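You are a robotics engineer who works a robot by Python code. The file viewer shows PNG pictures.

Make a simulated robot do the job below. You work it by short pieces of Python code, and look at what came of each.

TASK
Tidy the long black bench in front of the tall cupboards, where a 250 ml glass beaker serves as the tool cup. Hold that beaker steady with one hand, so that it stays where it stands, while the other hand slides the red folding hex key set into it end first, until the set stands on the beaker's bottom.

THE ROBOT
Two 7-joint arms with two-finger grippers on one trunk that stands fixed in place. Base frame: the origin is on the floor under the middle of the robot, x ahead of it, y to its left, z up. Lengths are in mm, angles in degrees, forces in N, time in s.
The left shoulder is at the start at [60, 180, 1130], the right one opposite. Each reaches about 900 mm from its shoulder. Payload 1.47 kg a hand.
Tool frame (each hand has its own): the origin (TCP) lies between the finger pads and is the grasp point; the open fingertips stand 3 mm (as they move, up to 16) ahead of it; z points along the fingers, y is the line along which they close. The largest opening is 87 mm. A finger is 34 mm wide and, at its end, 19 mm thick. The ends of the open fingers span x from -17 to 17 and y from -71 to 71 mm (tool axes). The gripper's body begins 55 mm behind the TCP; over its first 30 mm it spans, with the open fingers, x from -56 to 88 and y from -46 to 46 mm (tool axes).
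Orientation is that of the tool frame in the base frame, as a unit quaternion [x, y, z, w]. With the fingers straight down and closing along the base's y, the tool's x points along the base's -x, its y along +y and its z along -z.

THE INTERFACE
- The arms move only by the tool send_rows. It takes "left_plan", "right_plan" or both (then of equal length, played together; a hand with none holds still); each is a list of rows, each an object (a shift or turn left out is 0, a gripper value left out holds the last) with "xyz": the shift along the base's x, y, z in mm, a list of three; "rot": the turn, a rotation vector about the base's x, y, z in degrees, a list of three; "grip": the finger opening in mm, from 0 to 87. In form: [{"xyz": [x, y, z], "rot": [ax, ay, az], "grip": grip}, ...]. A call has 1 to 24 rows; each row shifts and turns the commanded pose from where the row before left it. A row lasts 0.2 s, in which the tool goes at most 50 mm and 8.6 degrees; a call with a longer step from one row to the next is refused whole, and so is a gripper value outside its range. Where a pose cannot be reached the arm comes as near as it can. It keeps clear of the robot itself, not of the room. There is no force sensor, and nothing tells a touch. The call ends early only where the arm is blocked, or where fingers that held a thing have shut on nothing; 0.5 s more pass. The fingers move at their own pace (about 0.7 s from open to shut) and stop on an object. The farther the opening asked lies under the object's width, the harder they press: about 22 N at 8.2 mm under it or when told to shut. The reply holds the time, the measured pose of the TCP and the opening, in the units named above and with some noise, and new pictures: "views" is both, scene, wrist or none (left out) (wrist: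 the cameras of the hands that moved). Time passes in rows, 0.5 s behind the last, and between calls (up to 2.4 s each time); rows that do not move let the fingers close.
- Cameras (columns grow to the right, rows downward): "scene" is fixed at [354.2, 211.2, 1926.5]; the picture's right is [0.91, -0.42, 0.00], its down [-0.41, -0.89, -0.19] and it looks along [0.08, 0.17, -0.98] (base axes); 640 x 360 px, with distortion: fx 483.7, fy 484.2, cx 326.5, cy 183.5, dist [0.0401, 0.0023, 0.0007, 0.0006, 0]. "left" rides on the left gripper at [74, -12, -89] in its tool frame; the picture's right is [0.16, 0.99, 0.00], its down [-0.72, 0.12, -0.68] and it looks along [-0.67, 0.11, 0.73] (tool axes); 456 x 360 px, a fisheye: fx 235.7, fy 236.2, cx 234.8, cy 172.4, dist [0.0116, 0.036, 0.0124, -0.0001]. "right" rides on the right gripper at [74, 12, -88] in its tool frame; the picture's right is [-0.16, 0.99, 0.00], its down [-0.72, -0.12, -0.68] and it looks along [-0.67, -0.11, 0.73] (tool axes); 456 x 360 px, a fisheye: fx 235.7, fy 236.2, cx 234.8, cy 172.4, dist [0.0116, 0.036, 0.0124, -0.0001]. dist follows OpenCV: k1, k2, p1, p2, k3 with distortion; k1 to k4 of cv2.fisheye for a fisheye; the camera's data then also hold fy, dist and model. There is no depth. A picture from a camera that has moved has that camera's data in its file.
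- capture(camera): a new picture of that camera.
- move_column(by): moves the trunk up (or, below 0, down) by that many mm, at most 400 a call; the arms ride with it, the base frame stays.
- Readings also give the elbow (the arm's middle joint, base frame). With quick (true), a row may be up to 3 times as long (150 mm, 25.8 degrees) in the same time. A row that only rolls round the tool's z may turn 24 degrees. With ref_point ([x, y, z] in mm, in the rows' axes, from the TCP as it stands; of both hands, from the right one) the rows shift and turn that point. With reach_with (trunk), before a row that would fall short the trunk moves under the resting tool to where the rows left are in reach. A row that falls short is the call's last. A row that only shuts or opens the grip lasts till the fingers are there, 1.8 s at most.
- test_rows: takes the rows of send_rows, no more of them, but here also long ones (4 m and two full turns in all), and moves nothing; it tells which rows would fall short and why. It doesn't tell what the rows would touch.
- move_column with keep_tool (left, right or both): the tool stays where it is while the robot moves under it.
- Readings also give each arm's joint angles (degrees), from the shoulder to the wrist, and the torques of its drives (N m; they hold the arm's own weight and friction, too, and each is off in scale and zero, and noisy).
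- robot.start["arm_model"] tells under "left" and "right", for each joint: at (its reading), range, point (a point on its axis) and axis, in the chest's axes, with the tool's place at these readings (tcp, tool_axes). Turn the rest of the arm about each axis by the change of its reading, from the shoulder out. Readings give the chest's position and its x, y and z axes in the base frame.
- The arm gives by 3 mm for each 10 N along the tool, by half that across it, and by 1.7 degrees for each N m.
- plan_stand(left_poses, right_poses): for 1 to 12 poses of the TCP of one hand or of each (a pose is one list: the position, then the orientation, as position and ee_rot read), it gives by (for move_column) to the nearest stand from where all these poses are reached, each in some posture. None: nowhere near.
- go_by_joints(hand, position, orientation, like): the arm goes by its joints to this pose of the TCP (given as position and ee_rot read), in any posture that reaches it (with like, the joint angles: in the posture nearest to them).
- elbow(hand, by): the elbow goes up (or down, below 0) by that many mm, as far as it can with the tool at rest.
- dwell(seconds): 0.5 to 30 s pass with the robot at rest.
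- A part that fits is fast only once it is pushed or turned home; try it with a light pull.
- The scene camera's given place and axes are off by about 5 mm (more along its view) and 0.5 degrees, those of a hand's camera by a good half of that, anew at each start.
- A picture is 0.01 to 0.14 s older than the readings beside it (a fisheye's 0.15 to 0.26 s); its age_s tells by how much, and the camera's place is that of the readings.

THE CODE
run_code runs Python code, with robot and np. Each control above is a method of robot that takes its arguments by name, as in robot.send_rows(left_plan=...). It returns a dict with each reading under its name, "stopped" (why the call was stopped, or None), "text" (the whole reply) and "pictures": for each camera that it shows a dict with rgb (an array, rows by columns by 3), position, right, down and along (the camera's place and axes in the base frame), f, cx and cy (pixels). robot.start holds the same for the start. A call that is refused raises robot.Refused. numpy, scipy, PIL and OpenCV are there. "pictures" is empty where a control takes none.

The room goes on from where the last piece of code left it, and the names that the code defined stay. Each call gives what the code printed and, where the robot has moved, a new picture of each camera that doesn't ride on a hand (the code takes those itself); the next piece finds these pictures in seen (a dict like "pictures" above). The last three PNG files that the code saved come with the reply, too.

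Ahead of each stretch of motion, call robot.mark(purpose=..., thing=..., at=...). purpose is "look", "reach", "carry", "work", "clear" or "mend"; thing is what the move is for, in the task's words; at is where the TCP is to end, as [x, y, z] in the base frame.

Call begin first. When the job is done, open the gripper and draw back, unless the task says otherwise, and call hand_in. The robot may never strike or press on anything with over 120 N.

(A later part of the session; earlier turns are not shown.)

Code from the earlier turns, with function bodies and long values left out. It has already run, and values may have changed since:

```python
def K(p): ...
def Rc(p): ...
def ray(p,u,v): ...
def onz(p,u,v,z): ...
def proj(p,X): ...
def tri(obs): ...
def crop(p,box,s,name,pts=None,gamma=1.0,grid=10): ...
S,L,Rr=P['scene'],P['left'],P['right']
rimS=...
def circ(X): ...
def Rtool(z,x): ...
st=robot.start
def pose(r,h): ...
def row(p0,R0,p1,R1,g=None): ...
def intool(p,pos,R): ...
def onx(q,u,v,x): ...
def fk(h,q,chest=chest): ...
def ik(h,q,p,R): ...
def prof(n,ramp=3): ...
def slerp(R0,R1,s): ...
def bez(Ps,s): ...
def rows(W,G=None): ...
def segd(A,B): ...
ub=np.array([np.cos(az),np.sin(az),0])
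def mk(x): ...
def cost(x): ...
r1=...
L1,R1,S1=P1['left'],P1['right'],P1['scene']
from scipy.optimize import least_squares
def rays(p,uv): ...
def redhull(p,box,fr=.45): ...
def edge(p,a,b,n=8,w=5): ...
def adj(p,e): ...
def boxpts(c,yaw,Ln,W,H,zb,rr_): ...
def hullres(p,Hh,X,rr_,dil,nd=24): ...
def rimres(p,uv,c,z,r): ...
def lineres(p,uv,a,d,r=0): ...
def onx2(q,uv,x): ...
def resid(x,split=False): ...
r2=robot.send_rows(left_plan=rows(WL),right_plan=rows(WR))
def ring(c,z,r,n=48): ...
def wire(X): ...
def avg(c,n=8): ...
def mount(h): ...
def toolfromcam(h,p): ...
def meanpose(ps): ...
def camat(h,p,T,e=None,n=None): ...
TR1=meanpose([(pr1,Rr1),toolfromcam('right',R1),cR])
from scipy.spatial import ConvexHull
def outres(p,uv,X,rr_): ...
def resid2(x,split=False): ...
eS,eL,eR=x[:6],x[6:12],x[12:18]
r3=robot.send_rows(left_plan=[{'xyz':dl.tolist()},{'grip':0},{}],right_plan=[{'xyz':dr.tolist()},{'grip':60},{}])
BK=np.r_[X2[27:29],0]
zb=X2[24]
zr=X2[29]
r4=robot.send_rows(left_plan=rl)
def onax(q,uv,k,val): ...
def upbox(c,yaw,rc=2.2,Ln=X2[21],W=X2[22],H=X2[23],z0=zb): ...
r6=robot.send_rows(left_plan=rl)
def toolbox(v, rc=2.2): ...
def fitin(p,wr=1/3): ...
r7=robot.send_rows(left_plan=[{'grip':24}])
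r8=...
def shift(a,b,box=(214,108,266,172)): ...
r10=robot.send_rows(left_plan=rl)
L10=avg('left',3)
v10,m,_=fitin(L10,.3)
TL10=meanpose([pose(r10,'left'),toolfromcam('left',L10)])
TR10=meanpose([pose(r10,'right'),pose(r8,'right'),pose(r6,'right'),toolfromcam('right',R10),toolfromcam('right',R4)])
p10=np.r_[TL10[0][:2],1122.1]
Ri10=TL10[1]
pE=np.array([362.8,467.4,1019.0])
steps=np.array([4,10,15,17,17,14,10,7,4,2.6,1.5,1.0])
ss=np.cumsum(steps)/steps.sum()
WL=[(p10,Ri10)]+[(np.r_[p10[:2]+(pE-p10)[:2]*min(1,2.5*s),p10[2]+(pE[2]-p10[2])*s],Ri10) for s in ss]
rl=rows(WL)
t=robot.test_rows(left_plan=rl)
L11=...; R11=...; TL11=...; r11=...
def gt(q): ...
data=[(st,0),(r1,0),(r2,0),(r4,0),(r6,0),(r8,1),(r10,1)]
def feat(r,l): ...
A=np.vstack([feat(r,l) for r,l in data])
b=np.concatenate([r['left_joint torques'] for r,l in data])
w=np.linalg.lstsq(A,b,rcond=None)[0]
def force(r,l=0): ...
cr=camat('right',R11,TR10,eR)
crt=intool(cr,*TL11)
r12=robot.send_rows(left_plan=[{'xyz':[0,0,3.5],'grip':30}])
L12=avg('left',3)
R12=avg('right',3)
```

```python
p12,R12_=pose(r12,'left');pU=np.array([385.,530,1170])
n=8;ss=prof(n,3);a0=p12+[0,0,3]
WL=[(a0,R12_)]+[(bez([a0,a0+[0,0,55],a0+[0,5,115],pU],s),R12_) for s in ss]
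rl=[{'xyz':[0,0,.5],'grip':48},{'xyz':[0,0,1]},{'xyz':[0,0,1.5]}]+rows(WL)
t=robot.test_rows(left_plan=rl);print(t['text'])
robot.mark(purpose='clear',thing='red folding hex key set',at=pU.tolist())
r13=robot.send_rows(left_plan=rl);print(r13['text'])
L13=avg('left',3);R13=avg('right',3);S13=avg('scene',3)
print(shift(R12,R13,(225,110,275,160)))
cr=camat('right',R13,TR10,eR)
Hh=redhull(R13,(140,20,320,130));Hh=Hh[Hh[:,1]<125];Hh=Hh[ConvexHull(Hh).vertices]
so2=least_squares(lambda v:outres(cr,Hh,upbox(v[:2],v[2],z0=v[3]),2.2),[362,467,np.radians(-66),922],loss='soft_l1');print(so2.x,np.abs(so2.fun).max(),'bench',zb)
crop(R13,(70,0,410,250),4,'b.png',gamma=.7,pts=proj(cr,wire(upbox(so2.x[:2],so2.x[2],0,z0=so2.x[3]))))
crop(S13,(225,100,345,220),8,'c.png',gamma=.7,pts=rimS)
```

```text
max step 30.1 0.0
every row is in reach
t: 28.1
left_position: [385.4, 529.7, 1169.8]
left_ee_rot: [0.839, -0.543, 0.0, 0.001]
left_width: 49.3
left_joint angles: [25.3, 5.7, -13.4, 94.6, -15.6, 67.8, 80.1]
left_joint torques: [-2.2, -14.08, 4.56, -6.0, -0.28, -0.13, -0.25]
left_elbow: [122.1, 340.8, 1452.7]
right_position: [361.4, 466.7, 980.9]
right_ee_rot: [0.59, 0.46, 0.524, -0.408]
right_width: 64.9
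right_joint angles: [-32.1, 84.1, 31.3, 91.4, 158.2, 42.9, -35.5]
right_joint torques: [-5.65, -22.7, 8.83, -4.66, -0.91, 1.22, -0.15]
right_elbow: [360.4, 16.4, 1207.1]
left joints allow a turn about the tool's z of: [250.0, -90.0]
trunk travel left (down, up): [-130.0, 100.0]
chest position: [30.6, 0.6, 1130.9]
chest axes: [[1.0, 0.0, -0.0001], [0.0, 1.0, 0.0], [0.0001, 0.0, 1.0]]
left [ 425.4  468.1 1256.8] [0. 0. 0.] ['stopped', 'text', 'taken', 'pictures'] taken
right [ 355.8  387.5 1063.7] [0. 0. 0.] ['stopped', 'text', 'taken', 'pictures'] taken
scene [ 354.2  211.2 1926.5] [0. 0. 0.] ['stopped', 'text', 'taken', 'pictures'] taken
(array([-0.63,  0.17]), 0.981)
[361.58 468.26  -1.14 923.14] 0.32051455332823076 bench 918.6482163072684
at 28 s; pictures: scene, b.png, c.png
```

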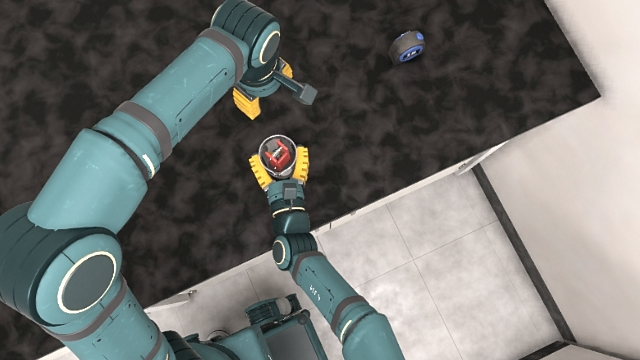

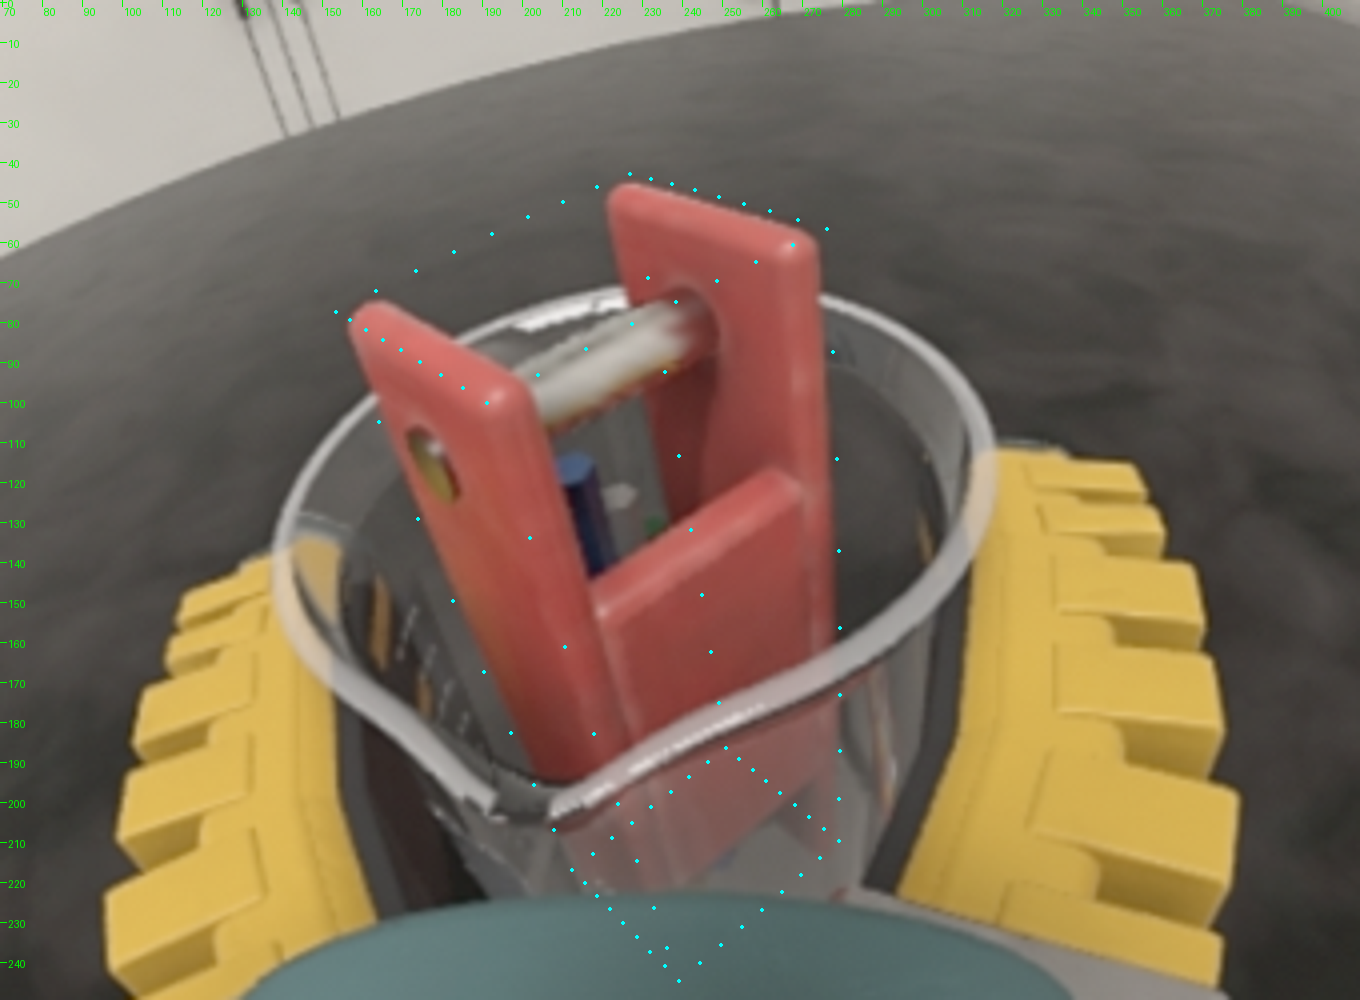

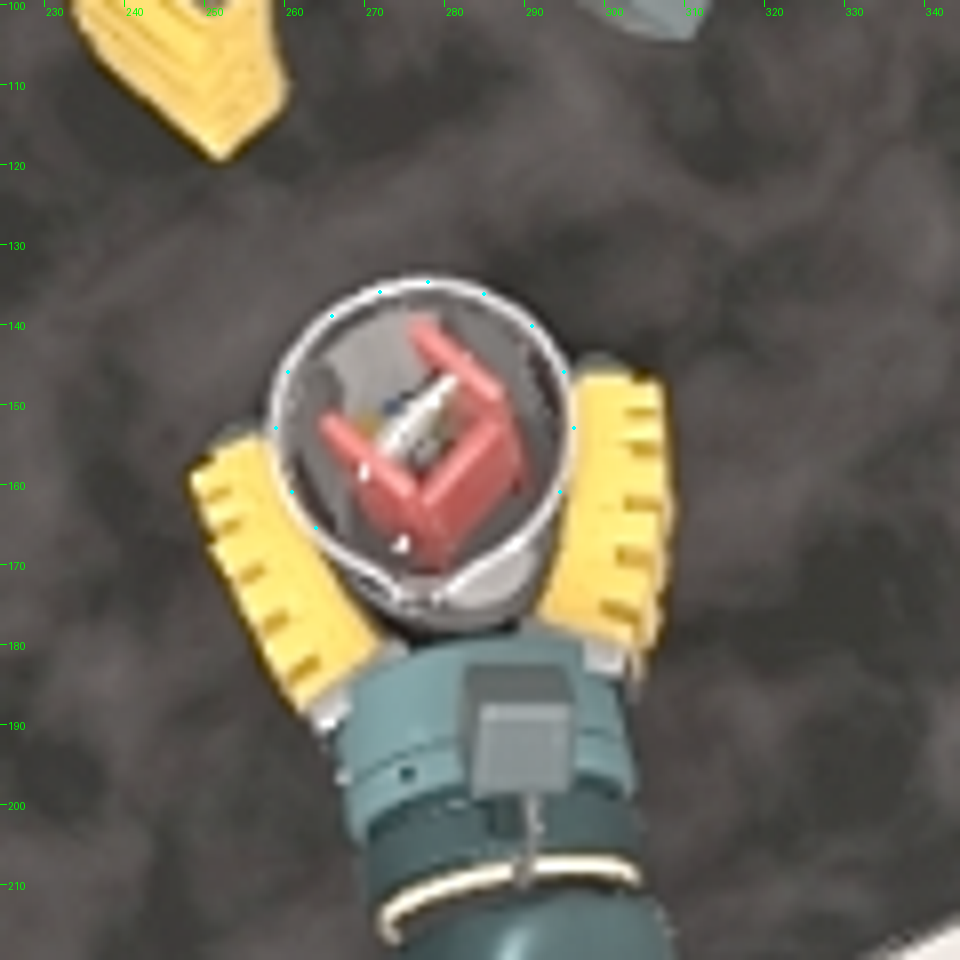

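```python
p13,R13_=pose(r13,'right');pO=p13-ub*125+[15,0,55]
n=7;ss=prof(n,3)
WR=[(p13,R13_)]+[(bez([p13,p13-ub*75+[0,0,6],pO],s),R13_) for s in ss]
rr=[{'grip':87}]+rows(WR);rl=[{'grip':87}]+[{}]*n
t=robot.test_rows(left_plan=rl,right_plan=rr);print(t['text'])
if 'every row is in reach' in t['text']:
    robot.mark(purpose='clear',thing='glass beaker',at=pO.tolist())
    r14=robot.send_rows(left_plan=rl,right_plan=rr);print(r14['text'])
    R14=avg('right',3);S14=avg('scene',3)
    print('tape shift px',shift(S,S14,(382,25,430,70)))
    crop(R14,(70,0,456,260),3,'b.png',gamma=.7)
    crop(S14,(225,100,345,220),8,'c.png',gamma=.7,pts=rimS)
```

```text
max step 30.5 0.0
every row is in reach
t: 30.5
left_position: [385.2, 529.4, 1169.8]
left_ee_rot: [0.839, -0.543, -0.001, 0.0]
left_width: 87.2
left_joint angles: [25.3, 5.7, -13.4, 94.6, -15.6, 67.8, 80.1]
left_joint torques: [-2.17, -14.05, 4.57, -6.22, -0.24, -0.09, -0.3]
left_elbow: [122.1, 340.8, 1452.7]
right_position: [346.7, 345.4, 1035.3]
right_ee_rot: [0.59, 0.461, 0.523, -0.408]
right_width: 87.2
right_joint angles: [-22.0, 67.4, 31.7, 118.5, 158.9, 50.8, -36.7]
right_joint torques: [-5.74, -18.1, 7.96, -3.68, -0.89, 1.03, -0.11]
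right_elbow: [374.8, -78.1, 1281.6]
left joints allow a turn about the tool's z of: [250.0, -90.0]
right joints allow a turn about the tool's z of: [230.0, -200.0]
trunk travel left (down, up): [-130.0, 100.0]
chest position: [30.6, 0.4, 1130.5]
chest axes: [[1.0, 0.0, 0.0], [0.0, 1.0, 0.0002], [0.0, -0.0002, 1.0]]
right [ 338.8  265.9 1120.3] [0. 0. 0.] ['stopped', 'text', 'taken', 'pictures'] taken
scene [ 354.2  211.2 1926.5] [0. 0. 0.] ['stopped', 'text', 'taken', 'pictures'] taken
tape shift px (array([0.01, 0.  ]), 1.0)
at 31 s; pictures: scene, b.png, c.png
```

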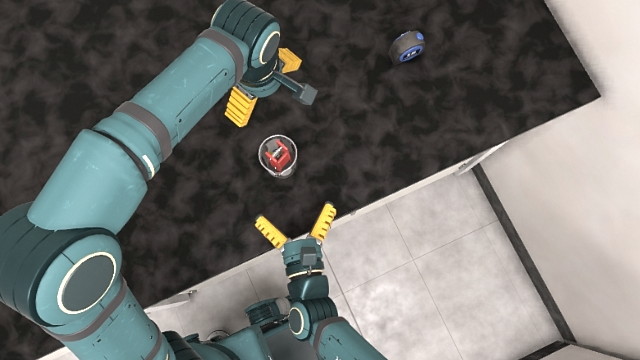

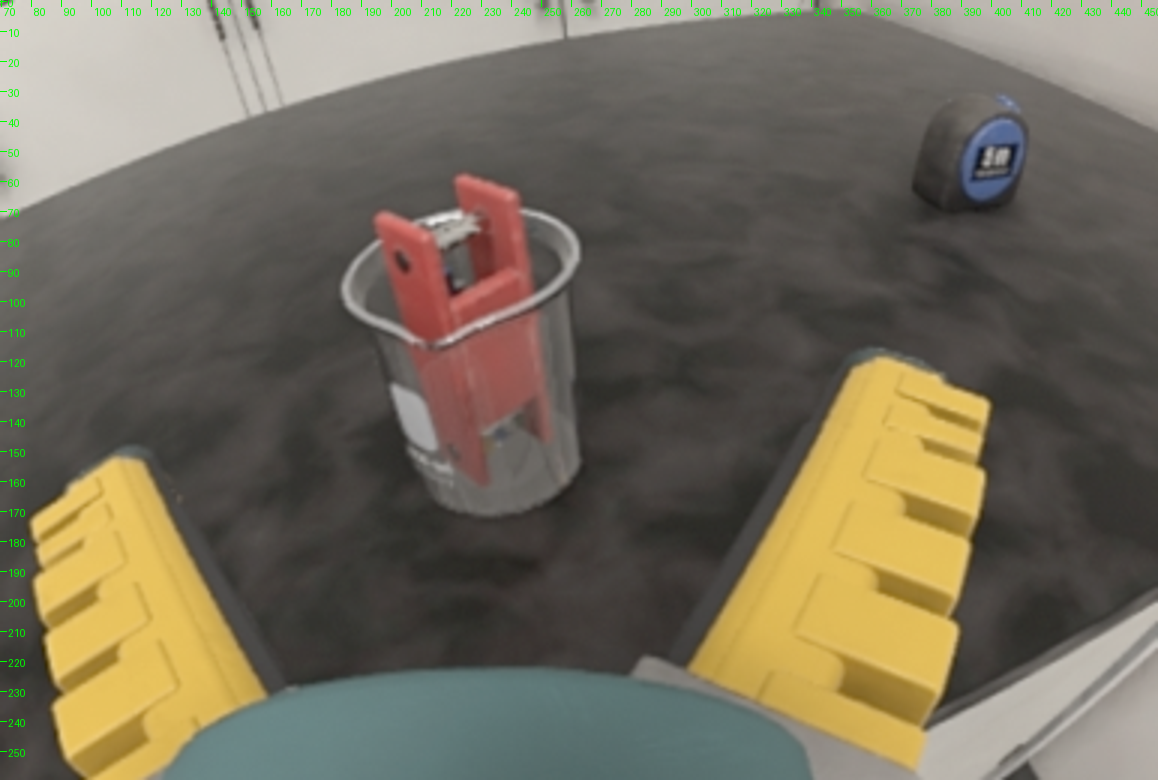

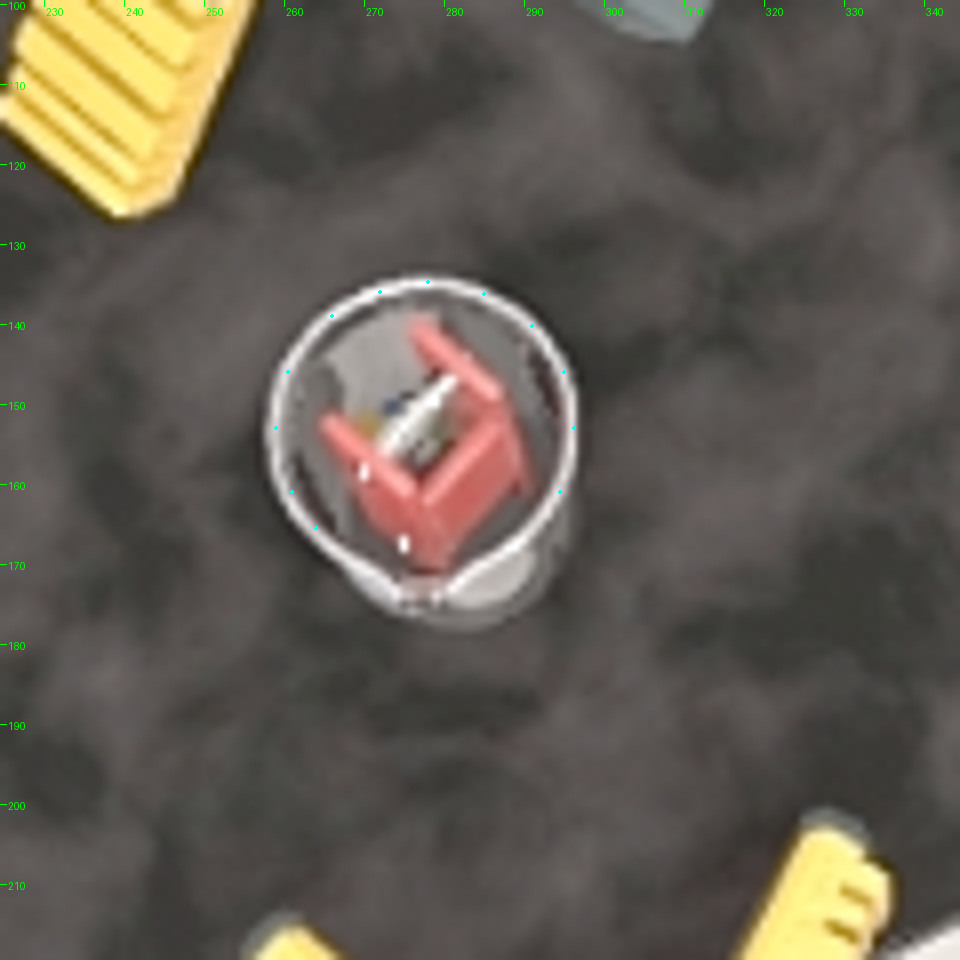

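Request:
hand_in()

```text
Handed in.
```

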